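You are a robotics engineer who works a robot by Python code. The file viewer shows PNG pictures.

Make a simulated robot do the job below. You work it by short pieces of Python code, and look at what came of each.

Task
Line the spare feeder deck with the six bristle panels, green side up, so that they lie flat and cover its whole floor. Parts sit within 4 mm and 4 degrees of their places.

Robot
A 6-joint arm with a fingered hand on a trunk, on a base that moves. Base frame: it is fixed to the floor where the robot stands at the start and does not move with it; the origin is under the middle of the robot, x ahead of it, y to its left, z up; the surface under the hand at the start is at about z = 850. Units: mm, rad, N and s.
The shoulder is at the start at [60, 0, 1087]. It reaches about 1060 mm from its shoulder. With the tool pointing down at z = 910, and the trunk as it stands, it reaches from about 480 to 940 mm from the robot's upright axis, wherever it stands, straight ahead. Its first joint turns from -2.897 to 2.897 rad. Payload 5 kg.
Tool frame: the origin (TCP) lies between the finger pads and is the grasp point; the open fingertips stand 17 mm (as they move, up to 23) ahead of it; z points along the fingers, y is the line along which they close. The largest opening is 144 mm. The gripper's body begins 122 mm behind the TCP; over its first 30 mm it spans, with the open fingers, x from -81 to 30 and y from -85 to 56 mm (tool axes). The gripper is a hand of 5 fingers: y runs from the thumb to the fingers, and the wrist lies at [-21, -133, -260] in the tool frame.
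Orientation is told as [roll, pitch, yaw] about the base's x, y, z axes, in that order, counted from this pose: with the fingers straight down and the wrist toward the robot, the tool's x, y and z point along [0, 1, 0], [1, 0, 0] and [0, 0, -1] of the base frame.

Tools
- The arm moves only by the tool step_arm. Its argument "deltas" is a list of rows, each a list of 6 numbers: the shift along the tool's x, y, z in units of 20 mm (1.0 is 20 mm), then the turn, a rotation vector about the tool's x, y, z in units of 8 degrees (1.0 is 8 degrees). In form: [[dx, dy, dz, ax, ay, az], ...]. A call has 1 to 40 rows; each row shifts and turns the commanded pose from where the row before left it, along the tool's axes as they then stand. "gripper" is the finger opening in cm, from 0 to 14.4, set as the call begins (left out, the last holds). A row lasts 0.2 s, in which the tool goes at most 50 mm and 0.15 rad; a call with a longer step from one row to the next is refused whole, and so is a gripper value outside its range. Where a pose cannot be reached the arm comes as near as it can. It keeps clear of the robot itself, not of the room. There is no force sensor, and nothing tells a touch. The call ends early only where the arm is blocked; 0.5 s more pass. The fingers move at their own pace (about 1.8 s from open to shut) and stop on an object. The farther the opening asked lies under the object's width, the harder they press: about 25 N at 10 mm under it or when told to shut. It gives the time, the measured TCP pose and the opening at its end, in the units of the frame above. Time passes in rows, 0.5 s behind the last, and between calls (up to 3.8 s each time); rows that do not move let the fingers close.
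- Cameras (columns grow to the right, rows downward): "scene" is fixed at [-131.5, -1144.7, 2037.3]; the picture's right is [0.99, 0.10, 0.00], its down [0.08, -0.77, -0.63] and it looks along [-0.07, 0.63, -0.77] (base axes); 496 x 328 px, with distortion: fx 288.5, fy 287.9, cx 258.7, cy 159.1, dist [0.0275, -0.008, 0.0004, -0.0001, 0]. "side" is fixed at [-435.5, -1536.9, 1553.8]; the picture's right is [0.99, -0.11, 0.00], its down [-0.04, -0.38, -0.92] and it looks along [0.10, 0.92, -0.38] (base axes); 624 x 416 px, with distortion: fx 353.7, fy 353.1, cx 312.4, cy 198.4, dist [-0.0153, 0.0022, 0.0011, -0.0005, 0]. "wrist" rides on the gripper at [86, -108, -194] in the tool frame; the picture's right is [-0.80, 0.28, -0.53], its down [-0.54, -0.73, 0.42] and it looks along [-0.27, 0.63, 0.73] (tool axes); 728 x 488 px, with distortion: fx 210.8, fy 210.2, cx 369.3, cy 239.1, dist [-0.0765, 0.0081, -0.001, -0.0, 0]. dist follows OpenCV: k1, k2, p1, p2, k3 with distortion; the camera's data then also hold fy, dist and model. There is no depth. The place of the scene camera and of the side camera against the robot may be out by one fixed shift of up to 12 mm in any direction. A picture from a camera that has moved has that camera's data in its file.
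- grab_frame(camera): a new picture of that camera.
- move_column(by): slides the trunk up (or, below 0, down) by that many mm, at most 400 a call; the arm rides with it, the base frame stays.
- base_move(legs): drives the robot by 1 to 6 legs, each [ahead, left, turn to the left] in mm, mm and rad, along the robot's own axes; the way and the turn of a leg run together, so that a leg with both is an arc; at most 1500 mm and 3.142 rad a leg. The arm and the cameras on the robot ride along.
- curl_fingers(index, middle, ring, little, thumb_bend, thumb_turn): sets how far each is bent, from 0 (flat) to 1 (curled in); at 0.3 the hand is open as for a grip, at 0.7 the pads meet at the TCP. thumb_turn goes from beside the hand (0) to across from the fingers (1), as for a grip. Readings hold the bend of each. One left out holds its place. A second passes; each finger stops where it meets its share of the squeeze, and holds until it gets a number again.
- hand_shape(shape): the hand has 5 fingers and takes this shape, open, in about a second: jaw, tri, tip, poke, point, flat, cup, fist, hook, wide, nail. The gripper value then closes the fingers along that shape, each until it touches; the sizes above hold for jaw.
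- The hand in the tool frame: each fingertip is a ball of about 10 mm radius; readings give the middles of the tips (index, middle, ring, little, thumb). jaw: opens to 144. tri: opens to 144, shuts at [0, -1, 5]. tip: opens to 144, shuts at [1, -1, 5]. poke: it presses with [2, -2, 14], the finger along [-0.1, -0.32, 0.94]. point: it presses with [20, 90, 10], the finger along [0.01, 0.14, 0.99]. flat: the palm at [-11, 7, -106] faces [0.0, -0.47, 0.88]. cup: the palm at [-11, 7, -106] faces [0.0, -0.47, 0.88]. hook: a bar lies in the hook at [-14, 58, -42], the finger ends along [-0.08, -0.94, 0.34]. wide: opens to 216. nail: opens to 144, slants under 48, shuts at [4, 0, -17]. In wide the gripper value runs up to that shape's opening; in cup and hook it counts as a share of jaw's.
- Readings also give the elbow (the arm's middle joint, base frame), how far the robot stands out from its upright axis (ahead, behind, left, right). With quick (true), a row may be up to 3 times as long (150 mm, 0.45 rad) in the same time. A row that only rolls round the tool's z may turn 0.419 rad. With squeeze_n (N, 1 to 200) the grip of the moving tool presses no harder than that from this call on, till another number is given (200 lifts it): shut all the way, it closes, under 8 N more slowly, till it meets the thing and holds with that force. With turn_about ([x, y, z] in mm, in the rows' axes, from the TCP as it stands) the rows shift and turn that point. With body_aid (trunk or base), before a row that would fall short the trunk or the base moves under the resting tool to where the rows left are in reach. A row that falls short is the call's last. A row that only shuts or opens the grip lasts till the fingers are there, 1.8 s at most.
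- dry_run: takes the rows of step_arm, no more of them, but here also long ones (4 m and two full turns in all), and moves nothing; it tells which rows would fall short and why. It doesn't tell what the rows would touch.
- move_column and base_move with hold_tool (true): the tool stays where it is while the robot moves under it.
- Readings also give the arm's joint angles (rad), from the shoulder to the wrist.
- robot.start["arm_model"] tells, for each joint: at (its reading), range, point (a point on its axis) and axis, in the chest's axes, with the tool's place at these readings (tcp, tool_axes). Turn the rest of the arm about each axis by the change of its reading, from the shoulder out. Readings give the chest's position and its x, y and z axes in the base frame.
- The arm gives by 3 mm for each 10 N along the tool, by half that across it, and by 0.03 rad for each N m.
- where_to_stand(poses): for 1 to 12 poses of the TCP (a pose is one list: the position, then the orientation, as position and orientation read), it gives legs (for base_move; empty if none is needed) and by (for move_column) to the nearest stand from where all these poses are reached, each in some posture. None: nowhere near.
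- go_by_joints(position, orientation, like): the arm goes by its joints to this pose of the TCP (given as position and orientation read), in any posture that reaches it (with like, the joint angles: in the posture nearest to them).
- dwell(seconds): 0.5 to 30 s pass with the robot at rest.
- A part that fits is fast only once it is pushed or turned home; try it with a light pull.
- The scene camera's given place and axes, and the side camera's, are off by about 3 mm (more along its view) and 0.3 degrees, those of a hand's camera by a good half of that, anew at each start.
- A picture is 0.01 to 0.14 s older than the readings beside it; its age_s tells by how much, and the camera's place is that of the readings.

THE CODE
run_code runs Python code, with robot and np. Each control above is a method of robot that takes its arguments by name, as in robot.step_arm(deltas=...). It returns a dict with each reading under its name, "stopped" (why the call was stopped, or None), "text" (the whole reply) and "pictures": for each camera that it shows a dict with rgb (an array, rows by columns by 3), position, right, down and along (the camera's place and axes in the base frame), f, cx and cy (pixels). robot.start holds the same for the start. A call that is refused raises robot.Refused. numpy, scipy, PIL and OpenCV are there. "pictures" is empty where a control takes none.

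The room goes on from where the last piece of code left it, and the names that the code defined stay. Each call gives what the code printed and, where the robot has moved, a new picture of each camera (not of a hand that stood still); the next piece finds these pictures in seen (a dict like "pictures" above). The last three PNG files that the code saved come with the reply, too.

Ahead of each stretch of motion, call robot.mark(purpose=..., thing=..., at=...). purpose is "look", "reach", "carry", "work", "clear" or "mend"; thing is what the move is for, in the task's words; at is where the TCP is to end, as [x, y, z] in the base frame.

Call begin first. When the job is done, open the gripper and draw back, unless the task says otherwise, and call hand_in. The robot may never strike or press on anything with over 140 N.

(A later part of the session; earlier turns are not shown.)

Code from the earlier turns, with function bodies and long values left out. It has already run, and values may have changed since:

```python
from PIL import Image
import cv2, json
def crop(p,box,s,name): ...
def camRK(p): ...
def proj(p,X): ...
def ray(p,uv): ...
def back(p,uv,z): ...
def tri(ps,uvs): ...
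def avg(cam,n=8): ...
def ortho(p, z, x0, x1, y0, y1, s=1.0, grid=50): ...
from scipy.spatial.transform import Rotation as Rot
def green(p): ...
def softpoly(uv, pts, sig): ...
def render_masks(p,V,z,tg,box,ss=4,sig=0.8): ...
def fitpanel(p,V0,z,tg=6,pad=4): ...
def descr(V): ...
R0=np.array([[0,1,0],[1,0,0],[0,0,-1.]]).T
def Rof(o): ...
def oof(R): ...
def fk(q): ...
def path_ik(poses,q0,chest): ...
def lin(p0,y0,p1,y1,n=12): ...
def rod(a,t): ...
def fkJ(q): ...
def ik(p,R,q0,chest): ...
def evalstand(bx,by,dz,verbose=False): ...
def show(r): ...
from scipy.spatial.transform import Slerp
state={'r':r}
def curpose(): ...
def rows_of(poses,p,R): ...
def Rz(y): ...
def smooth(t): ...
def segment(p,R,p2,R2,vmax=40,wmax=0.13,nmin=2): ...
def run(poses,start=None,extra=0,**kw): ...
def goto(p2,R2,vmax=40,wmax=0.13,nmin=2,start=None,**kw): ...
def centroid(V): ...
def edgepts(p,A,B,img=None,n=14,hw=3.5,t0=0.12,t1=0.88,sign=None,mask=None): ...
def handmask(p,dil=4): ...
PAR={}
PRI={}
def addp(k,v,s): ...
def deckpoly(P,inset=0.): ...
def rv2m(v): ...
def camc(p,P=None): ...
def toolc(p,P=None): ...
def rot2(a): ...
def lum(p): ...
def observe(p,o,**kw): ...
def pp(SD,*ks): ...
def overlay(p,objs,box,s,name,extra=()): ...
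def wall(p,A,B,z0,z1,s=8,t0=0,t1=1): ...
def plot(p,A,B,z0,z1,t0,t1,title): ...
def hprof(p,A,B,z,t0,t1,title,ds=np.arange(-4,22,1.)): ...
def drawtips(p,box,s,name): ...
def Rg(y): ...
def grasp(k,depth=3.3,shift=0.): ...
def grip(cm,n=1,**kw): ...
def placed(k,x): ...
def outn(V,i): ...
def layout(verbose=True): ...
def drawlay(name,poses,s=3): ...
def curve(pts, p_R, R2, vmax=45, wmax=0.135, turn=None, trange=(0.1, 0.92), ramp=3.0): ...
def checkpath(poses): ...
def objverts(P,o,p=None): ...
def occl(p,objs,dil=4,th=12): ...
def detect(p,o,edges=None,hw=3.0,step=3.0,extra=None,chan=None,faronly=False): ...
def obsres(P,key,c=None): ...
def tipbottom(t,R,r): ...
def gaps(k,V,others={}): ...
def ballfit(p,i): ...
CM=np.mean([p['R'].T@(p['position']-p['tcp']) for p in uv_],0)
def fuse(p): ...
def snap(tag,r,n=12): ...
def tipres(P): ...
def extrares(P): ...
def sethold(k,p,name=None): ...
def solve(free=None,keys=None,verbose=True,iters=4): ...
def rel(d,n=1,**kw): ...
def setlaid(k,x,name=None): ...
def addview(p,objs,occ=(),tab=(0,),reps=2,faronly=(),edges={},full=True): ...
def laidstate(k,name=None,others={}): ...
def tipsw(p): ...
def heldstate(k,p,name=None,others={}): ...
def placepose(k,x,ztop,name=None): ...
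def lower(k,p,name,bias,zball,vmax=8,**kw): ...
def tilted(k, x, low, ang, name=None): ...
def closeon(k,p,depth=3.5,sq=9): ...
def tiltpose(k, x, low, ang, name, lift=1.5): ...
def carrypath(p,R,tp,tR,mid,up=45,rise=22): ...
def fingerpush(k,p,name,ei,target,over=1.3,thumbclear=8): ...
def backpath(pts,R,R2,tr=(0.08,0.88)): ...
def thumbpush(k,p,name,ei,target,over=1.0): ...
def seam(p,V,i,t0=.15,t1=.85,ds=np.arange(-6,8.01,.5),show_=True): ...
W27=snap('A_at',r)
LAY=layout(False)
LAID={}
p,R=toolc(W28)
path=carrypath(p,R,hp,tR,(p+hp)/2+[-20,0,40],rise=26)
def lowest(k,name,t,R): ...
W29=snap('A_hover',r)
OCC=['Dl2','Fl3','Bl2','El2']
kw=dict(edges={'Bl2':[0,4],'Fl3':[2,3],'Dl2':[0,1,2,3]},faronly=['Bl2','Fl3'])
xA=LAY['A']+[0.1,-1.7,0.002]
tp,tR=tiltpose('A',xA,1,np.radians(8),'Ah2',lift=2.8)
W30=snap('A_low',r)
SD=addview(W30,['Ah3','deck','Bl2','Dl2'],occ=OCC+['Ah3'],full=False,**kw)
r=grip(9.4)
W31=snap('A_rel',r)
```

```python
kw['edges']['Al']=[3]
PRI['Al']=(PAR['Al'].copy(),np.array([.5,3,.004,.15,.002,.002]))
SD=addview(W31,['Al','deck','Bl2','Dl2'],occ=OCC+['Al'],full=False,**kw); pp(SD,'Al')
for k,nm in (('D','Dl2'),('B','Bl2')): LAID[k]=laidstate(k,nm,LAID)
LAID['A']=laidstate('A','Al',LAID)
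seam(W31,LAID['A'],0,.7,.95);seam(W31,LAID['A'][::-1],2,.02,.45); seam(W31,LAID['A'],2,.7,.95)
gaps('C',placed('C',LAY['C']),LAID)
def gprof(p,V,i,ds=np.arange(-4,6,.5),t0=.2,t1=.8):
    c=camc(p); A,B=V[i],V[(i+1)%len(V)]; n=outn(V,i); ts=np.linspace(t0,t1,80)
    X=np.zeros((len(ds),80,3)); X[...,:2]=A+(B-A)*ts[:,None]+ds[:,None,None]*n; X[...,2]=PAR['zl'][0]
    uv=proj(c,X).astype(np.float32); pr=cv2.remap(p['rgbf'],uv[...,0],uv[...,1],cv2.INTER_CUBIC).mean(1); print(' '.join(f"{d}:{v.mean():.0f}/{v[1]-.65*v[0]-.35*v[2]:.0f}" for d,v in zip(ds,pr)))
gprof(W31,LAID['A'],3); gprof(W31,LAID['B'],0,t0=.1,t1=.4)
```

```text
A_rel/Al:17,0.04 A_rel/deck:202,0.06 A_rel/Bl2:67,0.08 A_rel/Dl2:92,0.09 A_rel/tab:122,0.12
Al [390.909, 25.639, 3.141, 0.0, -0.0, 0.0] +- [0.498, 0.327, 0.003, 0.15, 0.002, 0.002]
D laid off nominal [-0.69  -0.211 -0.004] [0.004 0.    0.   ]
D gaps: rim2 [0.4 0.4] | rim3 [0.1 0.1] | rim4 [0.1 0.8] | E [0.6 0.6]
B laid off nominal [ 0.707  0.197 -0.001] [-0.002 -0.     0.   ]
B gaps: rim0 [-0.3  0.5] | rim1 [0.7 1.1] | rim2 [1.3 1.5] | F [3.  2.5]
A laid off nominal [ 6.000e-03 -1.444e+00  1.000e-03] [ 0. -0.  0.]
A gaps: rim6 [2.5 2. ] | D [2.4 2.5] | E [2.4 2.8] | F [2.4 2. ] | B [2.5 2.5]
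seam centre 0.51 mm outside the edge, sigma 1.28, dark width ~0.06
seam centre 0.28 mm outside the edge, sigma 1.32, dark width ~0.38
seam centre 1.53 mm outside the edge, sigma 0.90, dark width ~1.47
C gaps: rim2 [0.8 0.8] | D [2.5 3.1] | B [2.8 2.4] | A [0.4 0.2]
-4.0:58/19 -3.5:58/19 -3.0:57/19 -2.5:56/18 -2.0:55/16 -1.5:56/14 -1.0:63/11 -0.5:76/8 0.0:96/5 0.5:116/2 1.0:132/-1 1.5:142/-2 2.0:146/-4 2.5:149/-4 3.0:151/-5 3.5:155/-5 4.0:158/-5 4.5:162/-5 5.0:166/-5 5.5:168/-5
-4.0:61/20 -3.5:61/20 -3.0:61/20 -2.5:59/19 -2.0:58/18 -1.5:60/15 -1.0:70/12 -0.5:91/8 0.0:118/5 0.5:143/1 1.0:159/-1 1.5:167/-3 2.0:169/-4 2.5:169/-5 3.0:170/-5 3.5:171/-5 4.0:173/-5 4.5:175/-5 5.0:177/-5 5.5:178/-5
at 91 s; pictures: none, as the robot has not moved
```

```python
t,R=toolc(W31); y0=np.arctan2((R@R0.T)[1,0],(R@R0.T)[0,0]); R2=Rg(y0); sl=Slerp([0,1],Rot.from_matrix([R,R2]))
zc=PAR['zl'][0]+10+5.2   # TCP height at which the tips just touch the panel
a=np.array([PAR['Al'][0]+0.5,t[1]-2,zc-2.3])
path=[(t+(a-t)*[.3,.3,0],sl(.3).as_matrix()),(t+(a-t)*[.7,.7,.05],sl(.75).as_matrix()),(t+(a-t)*[1,1,.25],R2),(t+(a-t)*[1,1,.7],R2),(a,R2),(a+[0,3,0],R2),(a+[0,6,0],R2)]
print(t,a)
robot.mark(purpose='work',thing='slide the fifth bristle panel against the left rim',at=[float(v) for v in path[-1][0]])
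r=run(path,start=(t,R),extra=1,gripper=4.0)
W32=snap('A_push',r); setlaid('A',LAY['A']+[0,0.5,0],'Al2'); PRI['Al2']=(PAR['Al2'].copy(),np.array([.5,3,.004,.15,.002,.002])); kw['edges']['Al2']=[3]
SD=addview(W32,['Al2','deck','Bl2','Dl2'],occ=OCC+['Al2'],full=False,**kw); pp(SD,'Al2')
LAID['A']=laidstate('A','Al2',LAID); gaps('C',placed('C',LAY['C']),LAID)
overlay(W32,['Al2','deck','din','Fl3','Dl2','Bl2','El2'],(200,170,480,420),4.5,'a.png'); crop(W32,(200,170,480,420),4.5,'b.png')
```

```text
[389.17515252  25.45580795 890.30323814] [391.40927806  23.45580795 882.96073661]
{'stopped': None, 'clock': 92.7, 'position': [393.8, 25.7, 887.8], 'orientation': [0.013, 0.003, -3.077], 'finger_gap': 43.9, 'joint angles': [-0.096, 0.644, 0.0, 1.396, -0.749, 2.168, 2.416], 'robot x, y, heading': [-159.9, -0.8, 0.001], 'chest position': [-159.1, -0.1, 1040.7]}
tips [[12.4, 26.6, 3.9], [-13.7, 27.7, 4.4], [-35.3, -8.1, -89.6], [-51.3, -8.6, -98.4], [1.3, -33.5, 2.9]]
miss [ 2.4 -3.8  4.8] [-0.0119 -0.0178 -0.0011]
A_push/Al2:18,0.03 A_push/deck:213,0.06 A_push/Bl2:75,0.09 A_push/Dl2:100,0.09 A_push/tab:114,0.15
Al2 [390.925, 25.899, 3.141, -0.0, 0.0, 0.0] +- [0.499, 0.325, 0.003, 0.15, 0.002, 0.002]
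A laid off nominal [ 0.022 -1.185 -0.   ] [-0.  0.  0.]
A gaps: rim6 [2.2 1.8] | D [2.4 2.5] | E [2.5 2.8] | F [2.4 1.9] | B [2.6 2.5]
C gaps: rim2 [0.8 0.8] | D [2.5 3.1] | B [2.8 2.4] | A [0.7 0.5]
at 93 s; pictures: scene, wrist, side, a.png, b.png
```

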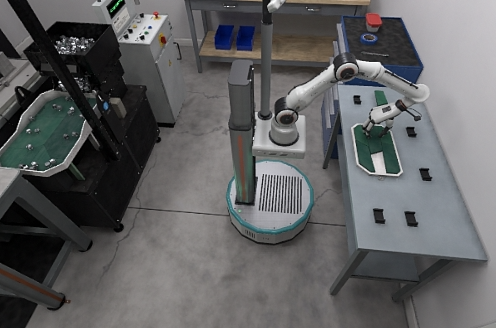

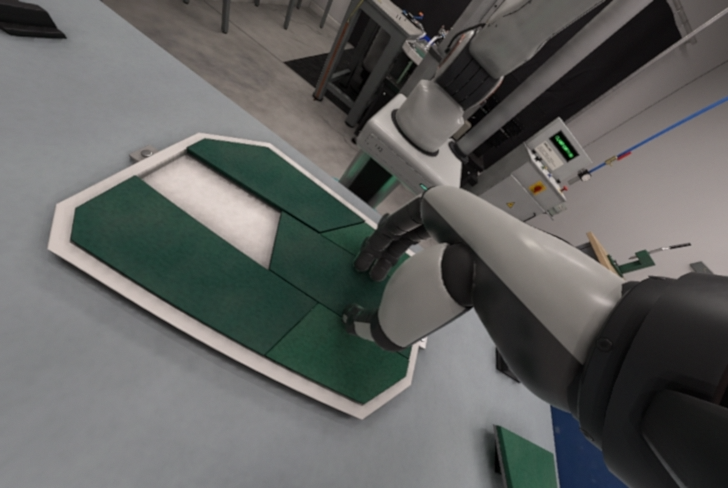

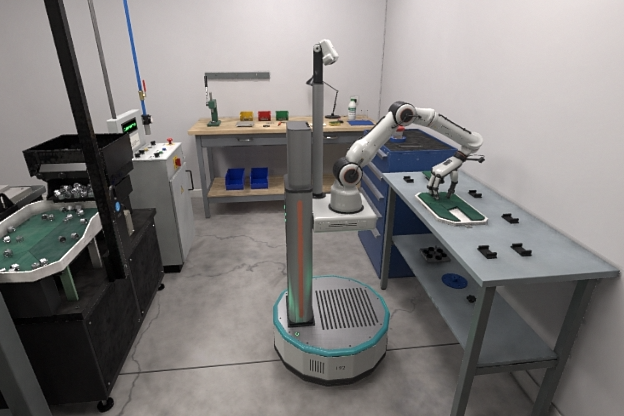

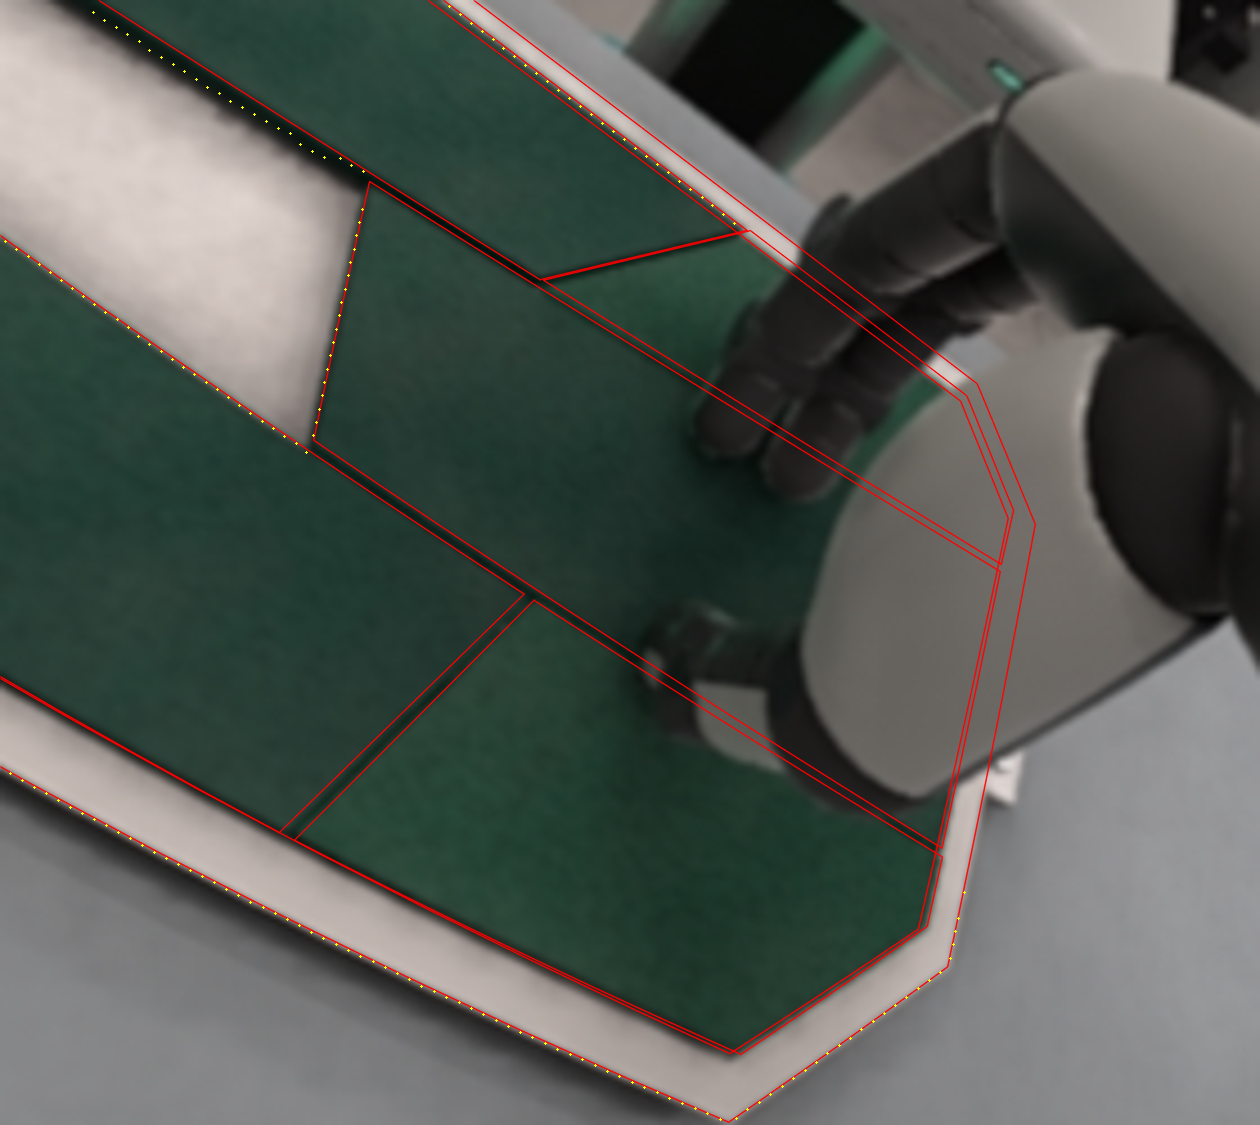

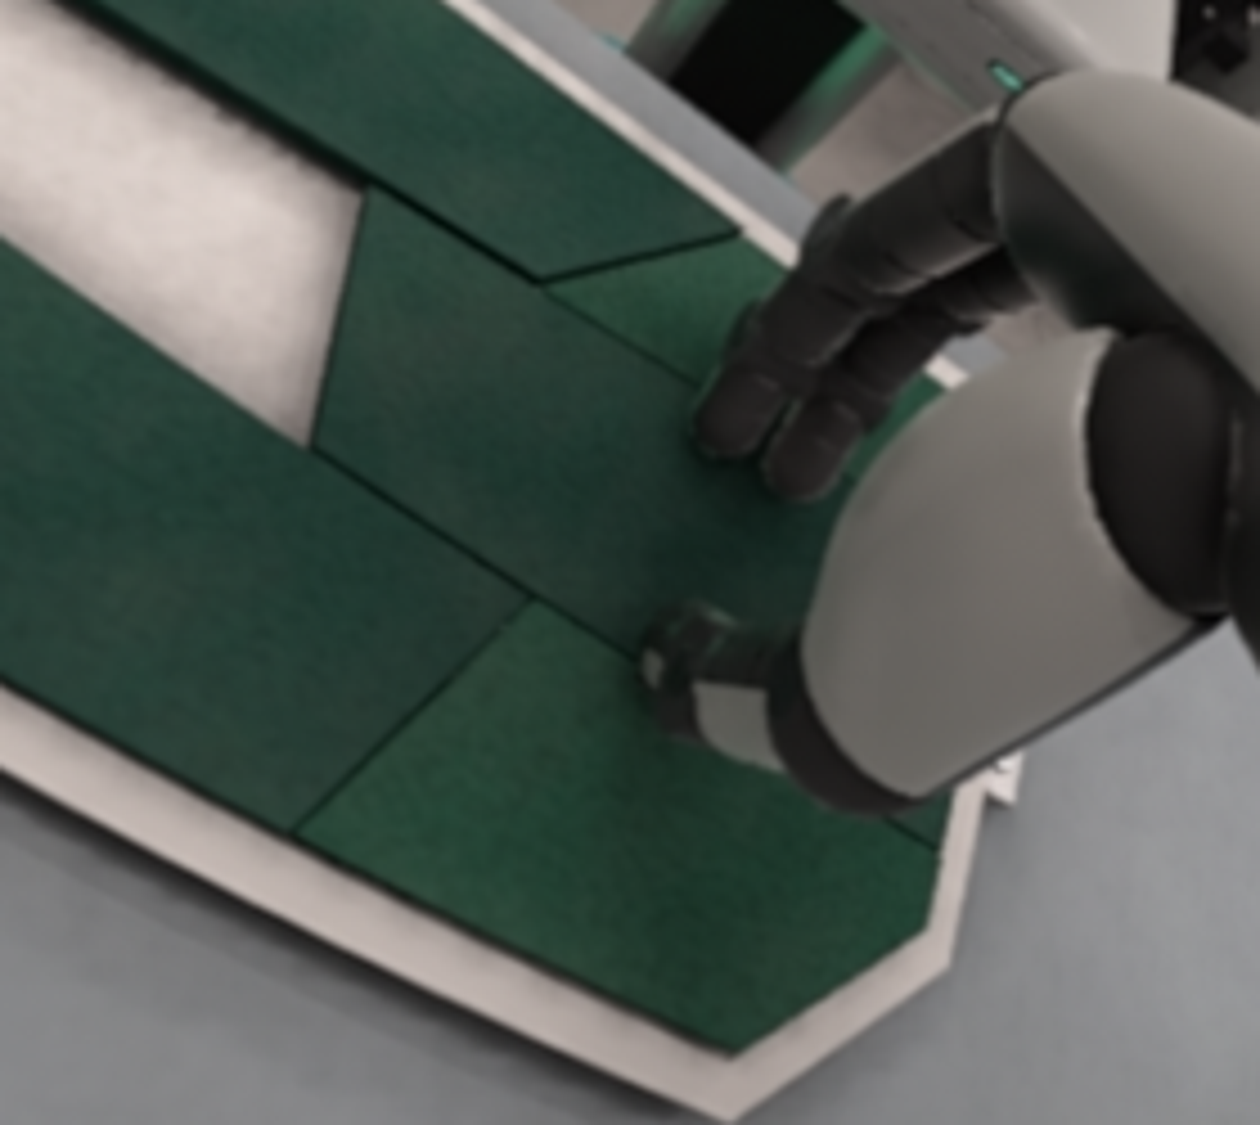

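```python
pc,Rc=state['cmd']
robot.mark(purpose='work',thing='slide the fifth bristle panel against the left rim',at=[float(v) for v in curpose()[0]+[0,4,0]])
r=run([(pc+[0,2.5,0.3],Rc),(pc+[0,5,0.6],Rc),(pc+[0,7,0.8],Rc)],start=(pc,Rc),extra=1)
W33=snap('A_push2',r); setlaid('A',LAY['A']+[0,0.3,0],'Al3'); PRI['Al3']=(PAR['Al3'].copy(),np.array([.5,3,.004,.15,.002,.002])); kw['edges']['Al3']=[3]
SD=addview(W33,['Al3','deck','Bl2','Dl2'],occ=OCC+['Al3'],full=False,**kw); pp(SD,'Al3')
LAID['A']=laidstate('A','Al3',LAID); gaps('C',placed('C',LAY['C']),LAID)
def top(p,x0=275,x1=515,y0=-240,y1=145,s=3.5,gam=.6):
    q=camc(p); q['rgb']=(255*(np.clip(p['rgbf'],0,255)/255)**gam).astype(np.uint8); return ortho(q,PAR['zl'][0],x0,x1,y0,y1,s,grid=0)
Image.fromarray(np.vstack([top(W31),top(W33)])).save('a.png')
```

```text
{'stopped': None, 'clock': 93.7, 'position': [393.7, 34.0, 888.0], 'orientation': [0.014, 0.002, -3.075], 'finger_gap': 42.4, 'joint angles': [-0.106, 0.646, 0.0, 1.396, -0.742, 2.166, 2.428], 'robot x, y, heading': [-159.9, -0.8, 0.001], 'chest position': [-159.1, -0.1, 1040.6]}
tips [[12.0, 25.1, 5.1], [-13.7, 27.7, 4.4], [-36.2, -7.1, -90.9], [-52.0, -7.8, -97.7], [4.1, -30.4, 2.9]]
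miss [ 2.3 -2.5  4.2] [-0.0129 -0.0169  0.0009]
A_push2/Al3:18,0.04 A_push2/deck:214,0.07 A_push2/Bl2:76,0.08 A_push2/Dl2:101,0.10 A_push2/tab:114,0.06
Al3 [390.915, 26.48, 3.141, -0.0, 0.0, -0.0] +- [0.498, 0.324, 0.003, 0.15, 0.002, 0.002]
A laid off nominal [ 0.012 -0.604  0.   ] [-0.  0. -0.]
A gaps: rim6 [1.7 1.2] | D [2.5 2.6] | E [2.5 2.9] | F [2.4 2. ] | B [2.6 2.5]
C gaps: rim2 [0.8 0.8] | D [2.5 3.1] | B [2.8 2.4] | A [1.2 0.9]
at 94 s; pictures: scene, wrist, side, a.png
```

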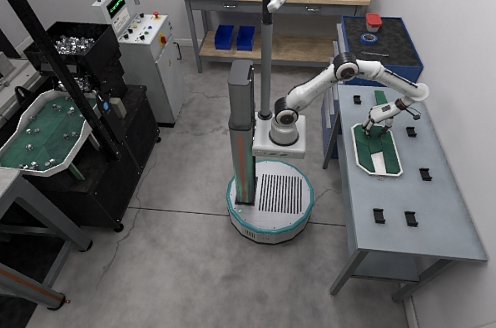

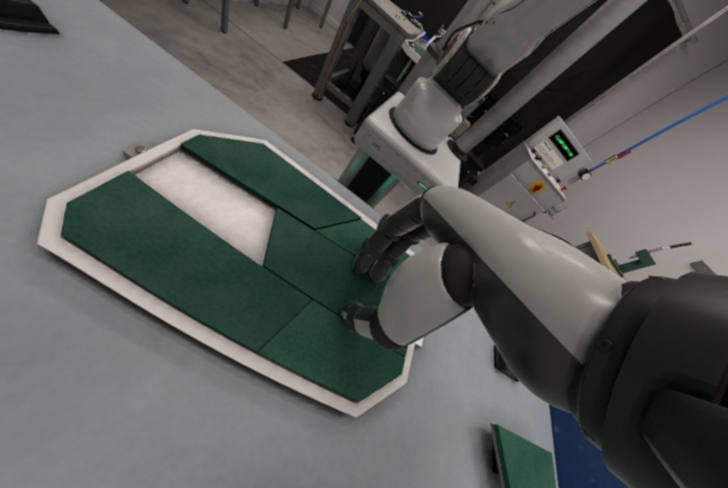

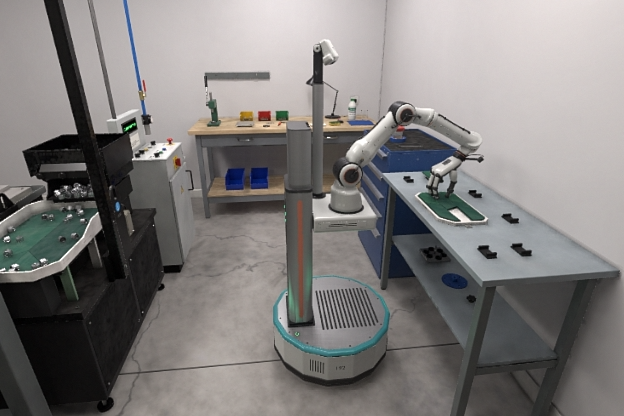

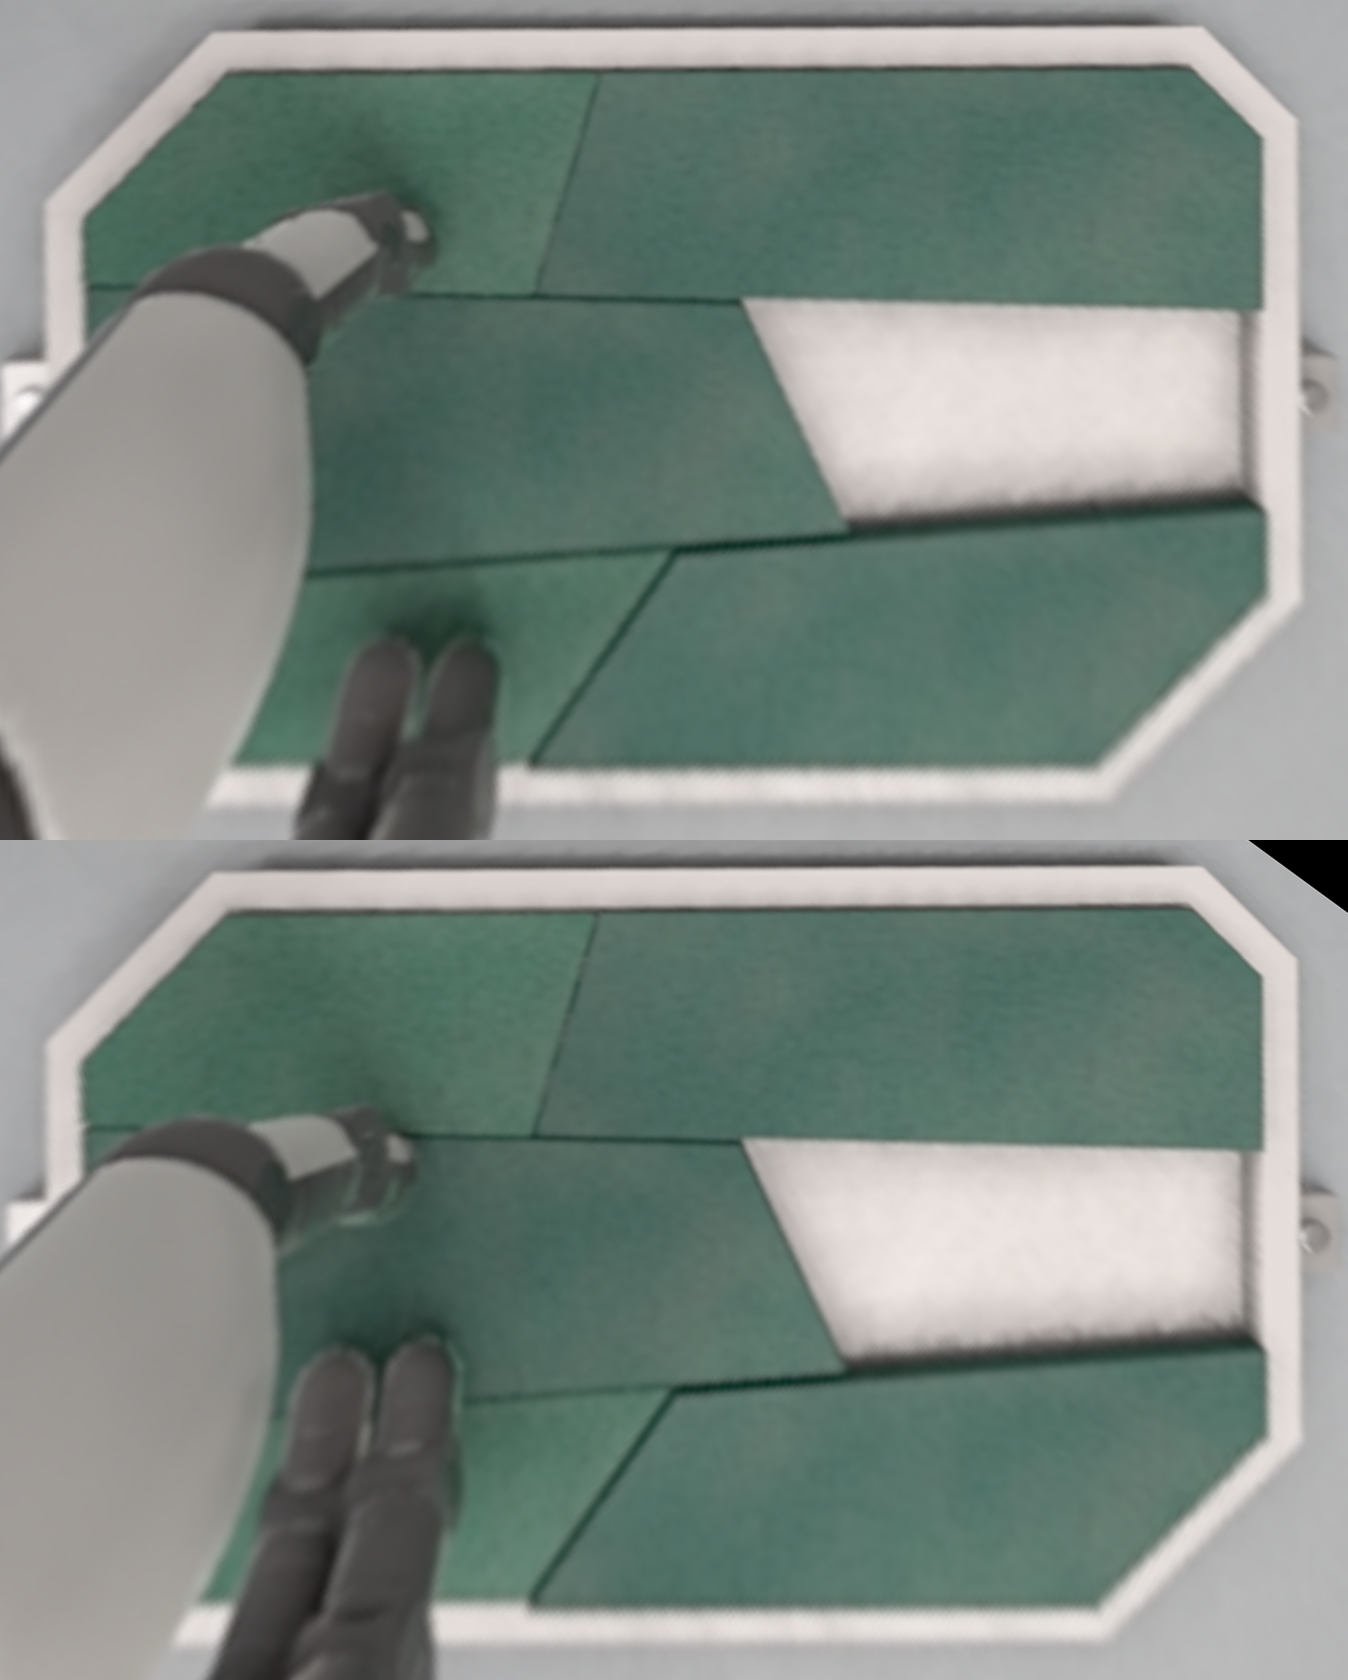

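```python
pc,Rc=state['cmd']
z=PAR['zl'][0]+3.5+5.5
a=np.array([398,-116.5,z]); b=np.array([398,-104.0,z])
path=curve([pc,pc+[0,0,22],a+[0,-2,26],a],Rc,Rc,vmax=40)+[(a+[0,4.5,0],Rc),(a+[0,9,0],Rc),(b,Rc)]
print(np.round([q for q,_ in path],1))
robot.mark(purpose='mend',thing='push the fifth bristle panel against the left rim by its end face',at=[float(v) for v in b])
r=run(path,start=(pc,Rc),extra=1,gripper=0.5)
W34=snap('A_push3',r); setlaid('A',LAY['A']+[0,0.7,0],'Al4'); PRI['Al4']=(PAR['Al4'].copy(),np.array([.8,3,.006,.15,.002,.002]))
overlay(W34,['Al4','deck','din','Fl3','Dl2','Bl2','El2'],(200,150,520,440),4,'a.png')
```

```text
[[ 391.5   34.9  889.5]
 [ 392.1   20.6  899.1]
 [ 393.3   -8.   904.3]
 [ 394.8  -42.5  905.4]
 [ 396.2  -76.9  903.4]
 [ 397.4 -104.4  896.3]
 [ 398.  -116.   884.5]
 [ 398.  -116.5  879.1]
 [ 398.  -112.   879.1]
 [ 398.  -107.5  879.1]
 [ 398.  -104.   879.1]]
{'stopped': None, 'clock': 96.5, 'position': [398.7, -108.5, 877.3], 'orientation': [0.006, -0.003, -3.072], 'finger_gap': 3.4, 'joint angles': [0.119, 0.681, 0.0, 1.367, -0.871, 2.154, 2.225], 'robot x, y, heading': [-159.9, -0.9, 0.001], 'chest position': [-158.6, -0.6, 1040.6]}
tips [[11.5, 12.9, 5.9], [-12.0, 12.1, 5.3], [-34.2, -10.1, -78.0], [-52.2, -11.1, -89.1], [-0.5, -13.0, 4.1]]
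miss [ 0.7 -4.5 -1.8] [-0.0052 -0.0114  0.0039]
at 96 s; pictures: scene, wrist, side, a.png
```

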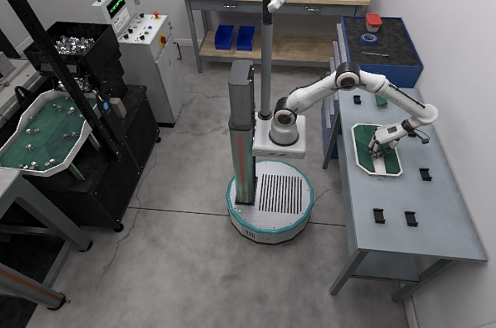

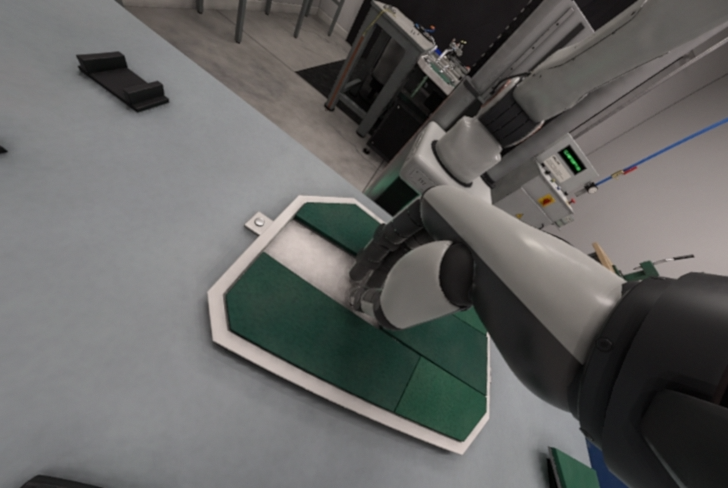

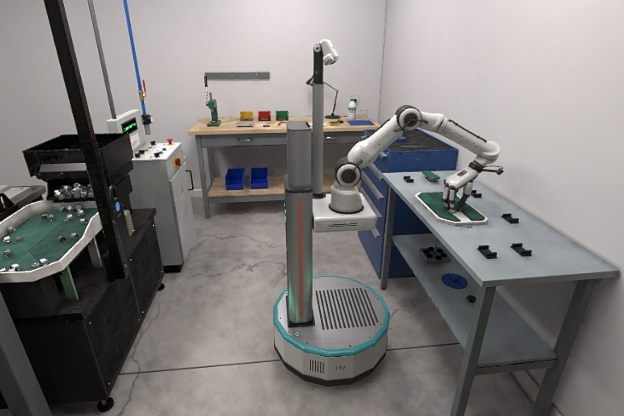

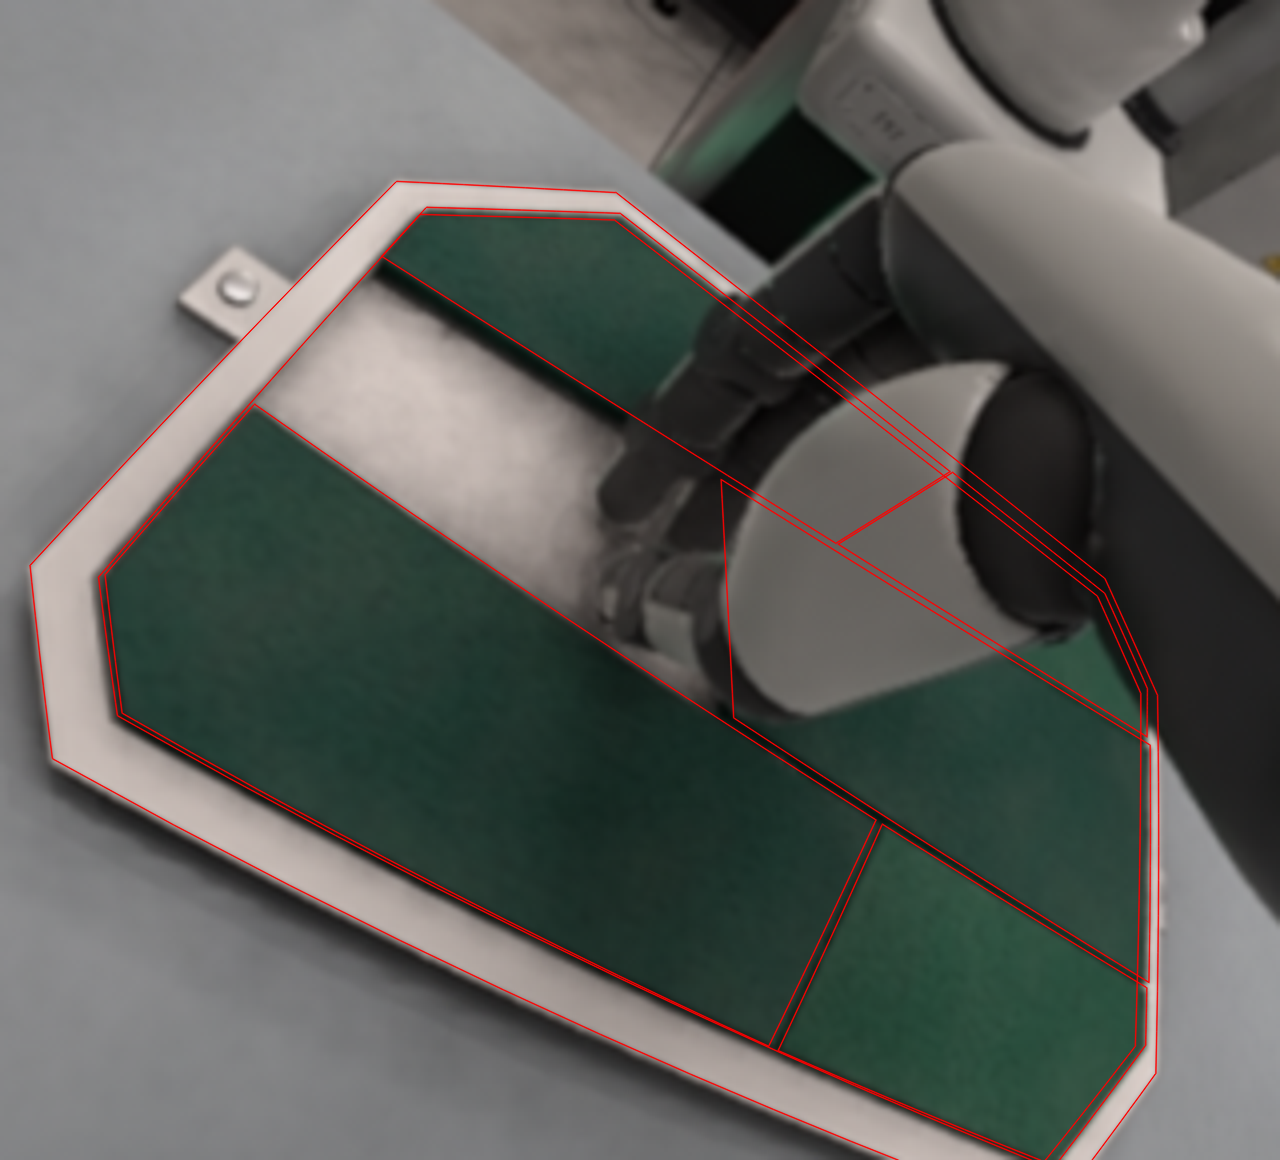

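```python
m=handmask(W34); cv2.fillPoly(m,[np.array([(345,275),(380,215),(430,185),(470,240),(470,320),(400,336),(345,315)],np.int32)],1); W34['mask']=m
kw['edges']['Al4']=[1]
SD=addview(W34,['Al4','deck','Bl2','Dl2'],occ=OCC+['Al4'],full=False,**kw); pp(SD,'Al4')
LAID['A']=laidstate('A','Al4',LAID); gaps('C',placed('C',LAY['C']),LAID)
gprof(W34,LAID['A'],1); gprof(W34,LAID['F'],3)
g,y,w=grasp('C'); g[2]-=0.2; print(g,np.degrees(y),w)
pc,Rc=state['cmd']
path=backpath([pc,pc+[0,-12,14],pc+[0,-10,52],[420,130,938],g+[-3,-5,55],g],Rc,Rg(y),tr=(0.09,0.88))
state_r=state['r']; o=path_ik(path,np.array(state_r['joint angles']),np.array(state_r['chest position'])); a=np.array([x for x,e in o]); print(len(path),np.round(a.min(0),2),np.round(a.max(0),2),np.abs(np.diff(a,axis=0)).max())
print(robot.dry_run(deltas=rows_of(path,pc,Rc))['text'][:200])
print(np.round([np.r_[a,np.degrees(oof(b)[2]),(a+b@[-21,-133,-260])[1],(a+b@CM)[1]] for a,b in path]))
Image.fromarray(top(W34)).save('a.png')
```

```text
A_push3/Al4:13,0.10 A_push3/deck:173,0.08 A_push3/Bl2:49,0.07 A_push3/Dl2:47,0.09 A_push3/tab:109,0.06
Al4 [390.904, 26.732, 3.139, -0.004, -0.0, 0.0] +- [0.8, 0.532, 0.006, 0.15, 0.002, 0.002]
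A laid off nominal [ 0.001 -0.352 -0.001] [-0.004 -0.     0.   ]
A gaps: rim6 [1.3 1. ] | D [2.3 2.4] | E [2.7 2.8] | F [2.5 1.9] | B [2.7 2.6]
C gaps: rim2 [0.8 0.8] | D [2.5 3.1] | B [2.8 2.4] | A [1.4 1.3]
-4.0:57/15 -3.5:59/14 -3.0:60/13 -2.5:64/12 -2.0:70/11 -1.5:81/9 -1.0:92/8 -0.5:104/6 0.0:116/5 0.5:130/4 1.0:146/2 1.5:160/1 2.0:171/0 2.5:180/-1 3.0:187/-1 3.5:194/-2 4.0:197/-3 4.5:196/-3 5.0:193/-3 5.5:189/-3
-4.0:59/25 -3.5:57/23 -3.0:59/22 -2.5:65/20 -2.0:74/17 -1.5:83/15 -1.0:93/14 -0.5:108/11 0.0:126/8 0.5:143/6 1.0:158/4 1.5:171/3 2.0:184/1 2.5:194/-1 3.0:200/-1 3.5:202/-2 4.0:201/-2 4.5:199/-3 5.0:194/-3 5.5:188/-3
[486.97180261 367.99830821 882.34600563] 4.4801055094073465 58.619623225762595
29 [-0.64  0.26  0.    1.33 -1.13  0.6   0.83] [ 0.13  0.68  0.    1.84 -0.8   2.31  2.2 ] 0.14028275132199564
every row is in reach
fingertips at the last pose, as now bent (base frame): [[500.0, 381.0, 874.0], [501.0, 357.0, 875.0], [479.0, 332.0, 957.0], [479.0, 315.0, 967.0], [475.0, 367.0, 875.0]]
[[ 398. -109.  885. -176.  -79. -187.]
 [ 398. -115.  907. -176.  -85. -194.]
 [ 400.  -93.  925. -173.  -56. -165.]
 [ 402.  -68.  930. -165.  -13. -123.]
 [ 404.  -46.  932. -158.   26.  -83.]
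 [ 406.  -25.  933. -150.   61.  -44.]
 [ 408.   -7.  934. -142.   94.   -6.]
 [ 409.   11.  935. -134.  124.   31.]
 [ 411.   29.  935. -127.  151.   67.]
 [ 413.   45.  936. -119.  175.  101.]
 [ 415.   61.  936. -111.  196.  134.]
 [ 417.   77.  936. -104.  215.  166.]
 [ 419.   93.  936.  -96.  231.  195.]
 [ 422.  108.  937.  -88.  244.  223.]
 [ 424.  124.  937.  -80.  255.  248.]
 [ 427.  139.  937.  -73.  263.  272.]
 [ 430.  155.  937.  -65.  270.  293.]
 [ 434.  171.  937.  -57.  274.  311.]
 [ 437.  187.  938.  -50.  277.  328.]
 [ 441.  203.  938.  -42.  279.  342.]
 [ 445.  220.  938.  -34.  279.  354.]
 [ 450.  238.  938.  -26.  280.  365.]
 [ 455.  257.  938.  -19.  281.  374.]
 [ 460.  277.  936.  -11.  282.  383.]
 [ 467.  300.  934.   -3.  287.  392.]
 [ 474.  326.  927.    4.  295.  404.]
 [ 483.  357.  908.    4.  325.  434.]
 [ 486.  367.  889.    4.  335.  444.]
 [ 487.  368.  882.    4.  336.  445.]]
at 96 s; pictures: scene, wrist, side, a.png
```

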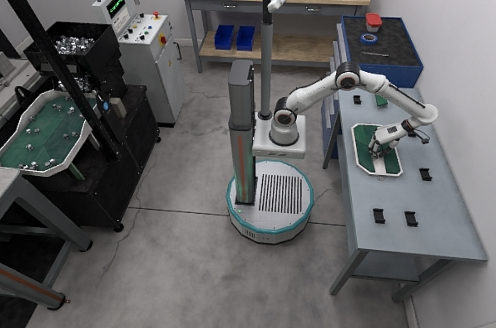

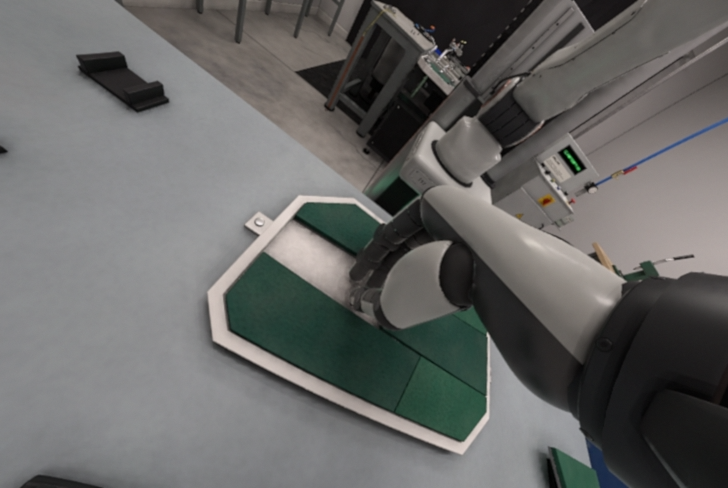

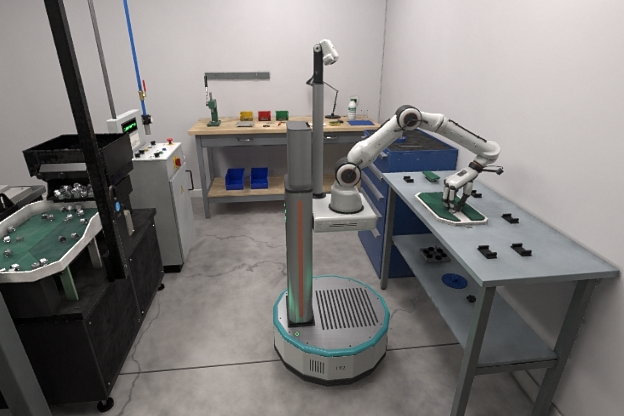

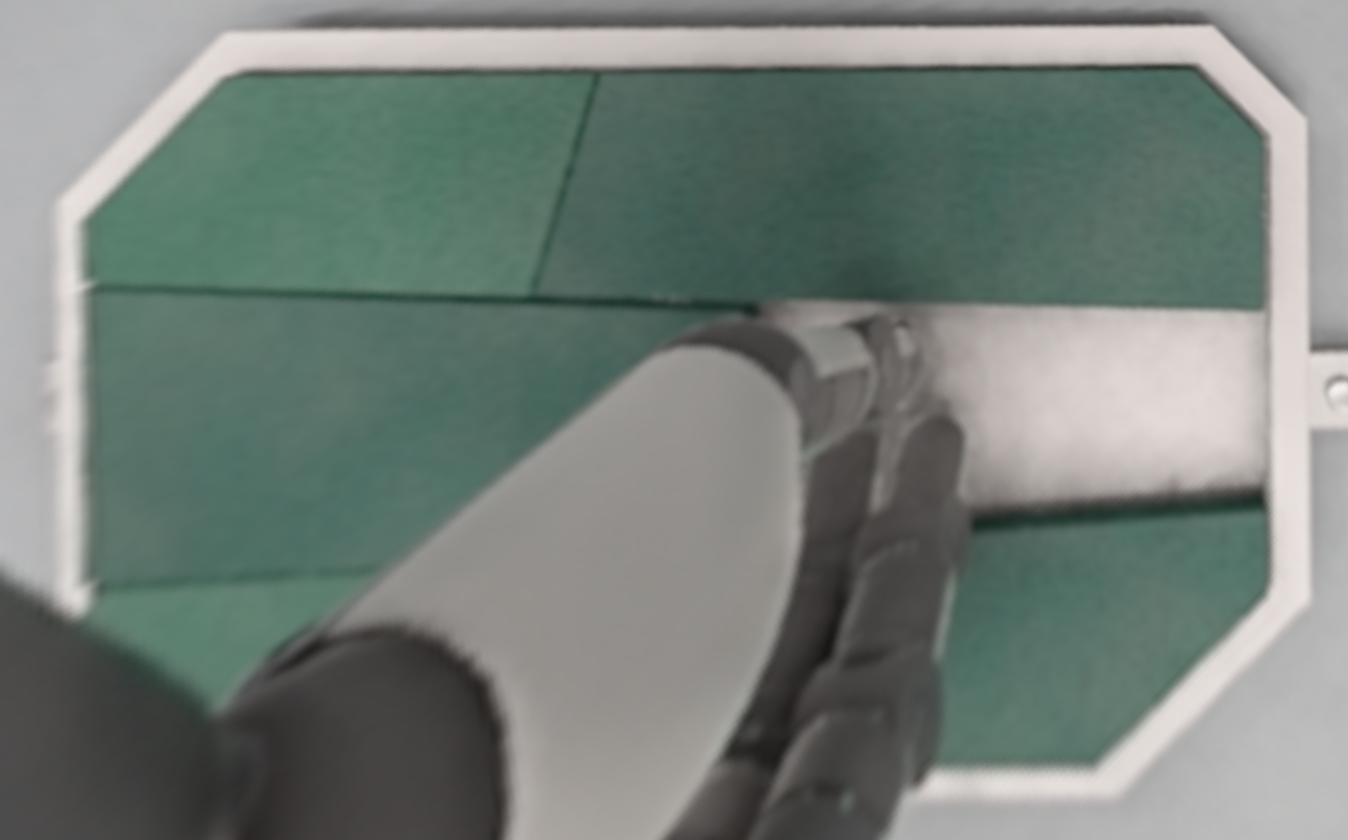

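```python
pc,Rc=state['cmd']
robot.mark(purpose='mend',thing='push the fifth bristle panel against the left rim by its end face',at=[float(v) for v in curpose()[0]+[0,2,2]])
r=run([(pc+[0,1,1.8],Rc),(pc+[0,3,2.2],Rc)],start=(pc,Rc),extra=1)
W35=snap('A_push4',r); setlaid('A',LAY['A']+[0,0.3,0],'Al5'); PRI['Al5']=(PAR['Al5'].copy(),np.array([.8,3,.006,.15,.002,.002])); W35['mask']=m
kw['edges']['Al5']=[1]
SD=addview(W35,['Al5','deck','Bl2','Dl2'],occ=OCC+['Al5'],full=False,**kw); pp(SD,'Al5')
VA_=LAID['A']; LAID['A']=laidstate('A','Al5',LAID); gaps('C',placed('C',LAY['C']),LAID)
gprof(W35,VA_,1); gprof(W35,LAID['F'],3)
Image.fromarray(np.vstack([top(W34,330,480,40,145,6),top(W35,330,480,40,145,6)]).reshape(2,900,630,3).transpose(1,0,2,3).reshape(900,1260,3)).save('a.png')
```

```text
{'stopped': None, 'clock': 97.6, 'position': [399.3, -106.9, 879.3], 'orientation': [0.006, -0.006, -3.066], 'finger_gap': 4.4, 'joint angles': [0.115, 0.679, 0.0, 1.365, -0.874, 2.159, 2.222], 'robot x, y, heading': [-159.9, -0.8, 0.001], 'chest position': [-159.5, -0.1, 1040.6]}
tips [[11.5, 12.9, 5.9], [-12.0, 13.5, 5.7], [-34.2, -10.1, -78.0], [-52.2, -11.1, -89.1], [-1.1, -16.7, 4.9]]
miss [ 1.3 -5.9 -2. ] [-0.0054 -0.0084  0.0099]
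A_push4/Al5:14,0.07 A_push4/deck:171,0.08 A_push4/Bl2:49,0.11 A_push4/Dl2:48,0.16 A_push4/tab:108,0.06
Al5 [390.904, 26.623, 3.14, -0.003, -0.0, 0.0] +- [0.8, 0.527, 0.006, 0.15, 0.002, 0.002]
A laid off nominal [ 0.    -0.461 -0.001] [-0.003 -0.     0.   ]
A gaps: rim6 [1.5 1.1] | D [2.4 2.4] | E [2.7 2.8] | F [2.5 1.9] | B [2.7 2.6]
C gaps: rim2 [0.8 0.8] | D [2.5 3.1] | B [2.8 2.4] | A [1.3 1.2]
-4.0:58/15 -3.5:60/14 -3.0:62/13 -2.5:66/12 -2.0:73/11 -1.5:84/9 -1.0:96/8 -0.5:108/6 0.0:121/5 0.5:135/4 1.0:151/2 1.5:165/1 2.0:176/-0 2.5:185/-1 3.0:191/-2 3.5:197/-2 4.0:200/-3 4.5:200/-3 5.0:197/-4 5.5:192/-4
-4.0:61/26 -3.5:60/24 -3.0:59/23 -2.5:61/22 -2.0:68/19 -1.5:79/17 -1.0:89/15 -0.5:102/13 0.0:118/11 0.5:137/8 1.0:156/6 1.5:171/4 2.0:184/2 2.5:196/1 3.0:205/-1 3.5:208/-2 4.0:207/-2 4.5:204/-3 5.0:199/-3 5.5:193/-3
at 98 s; pictures: scene, wrist, side, a.png
```

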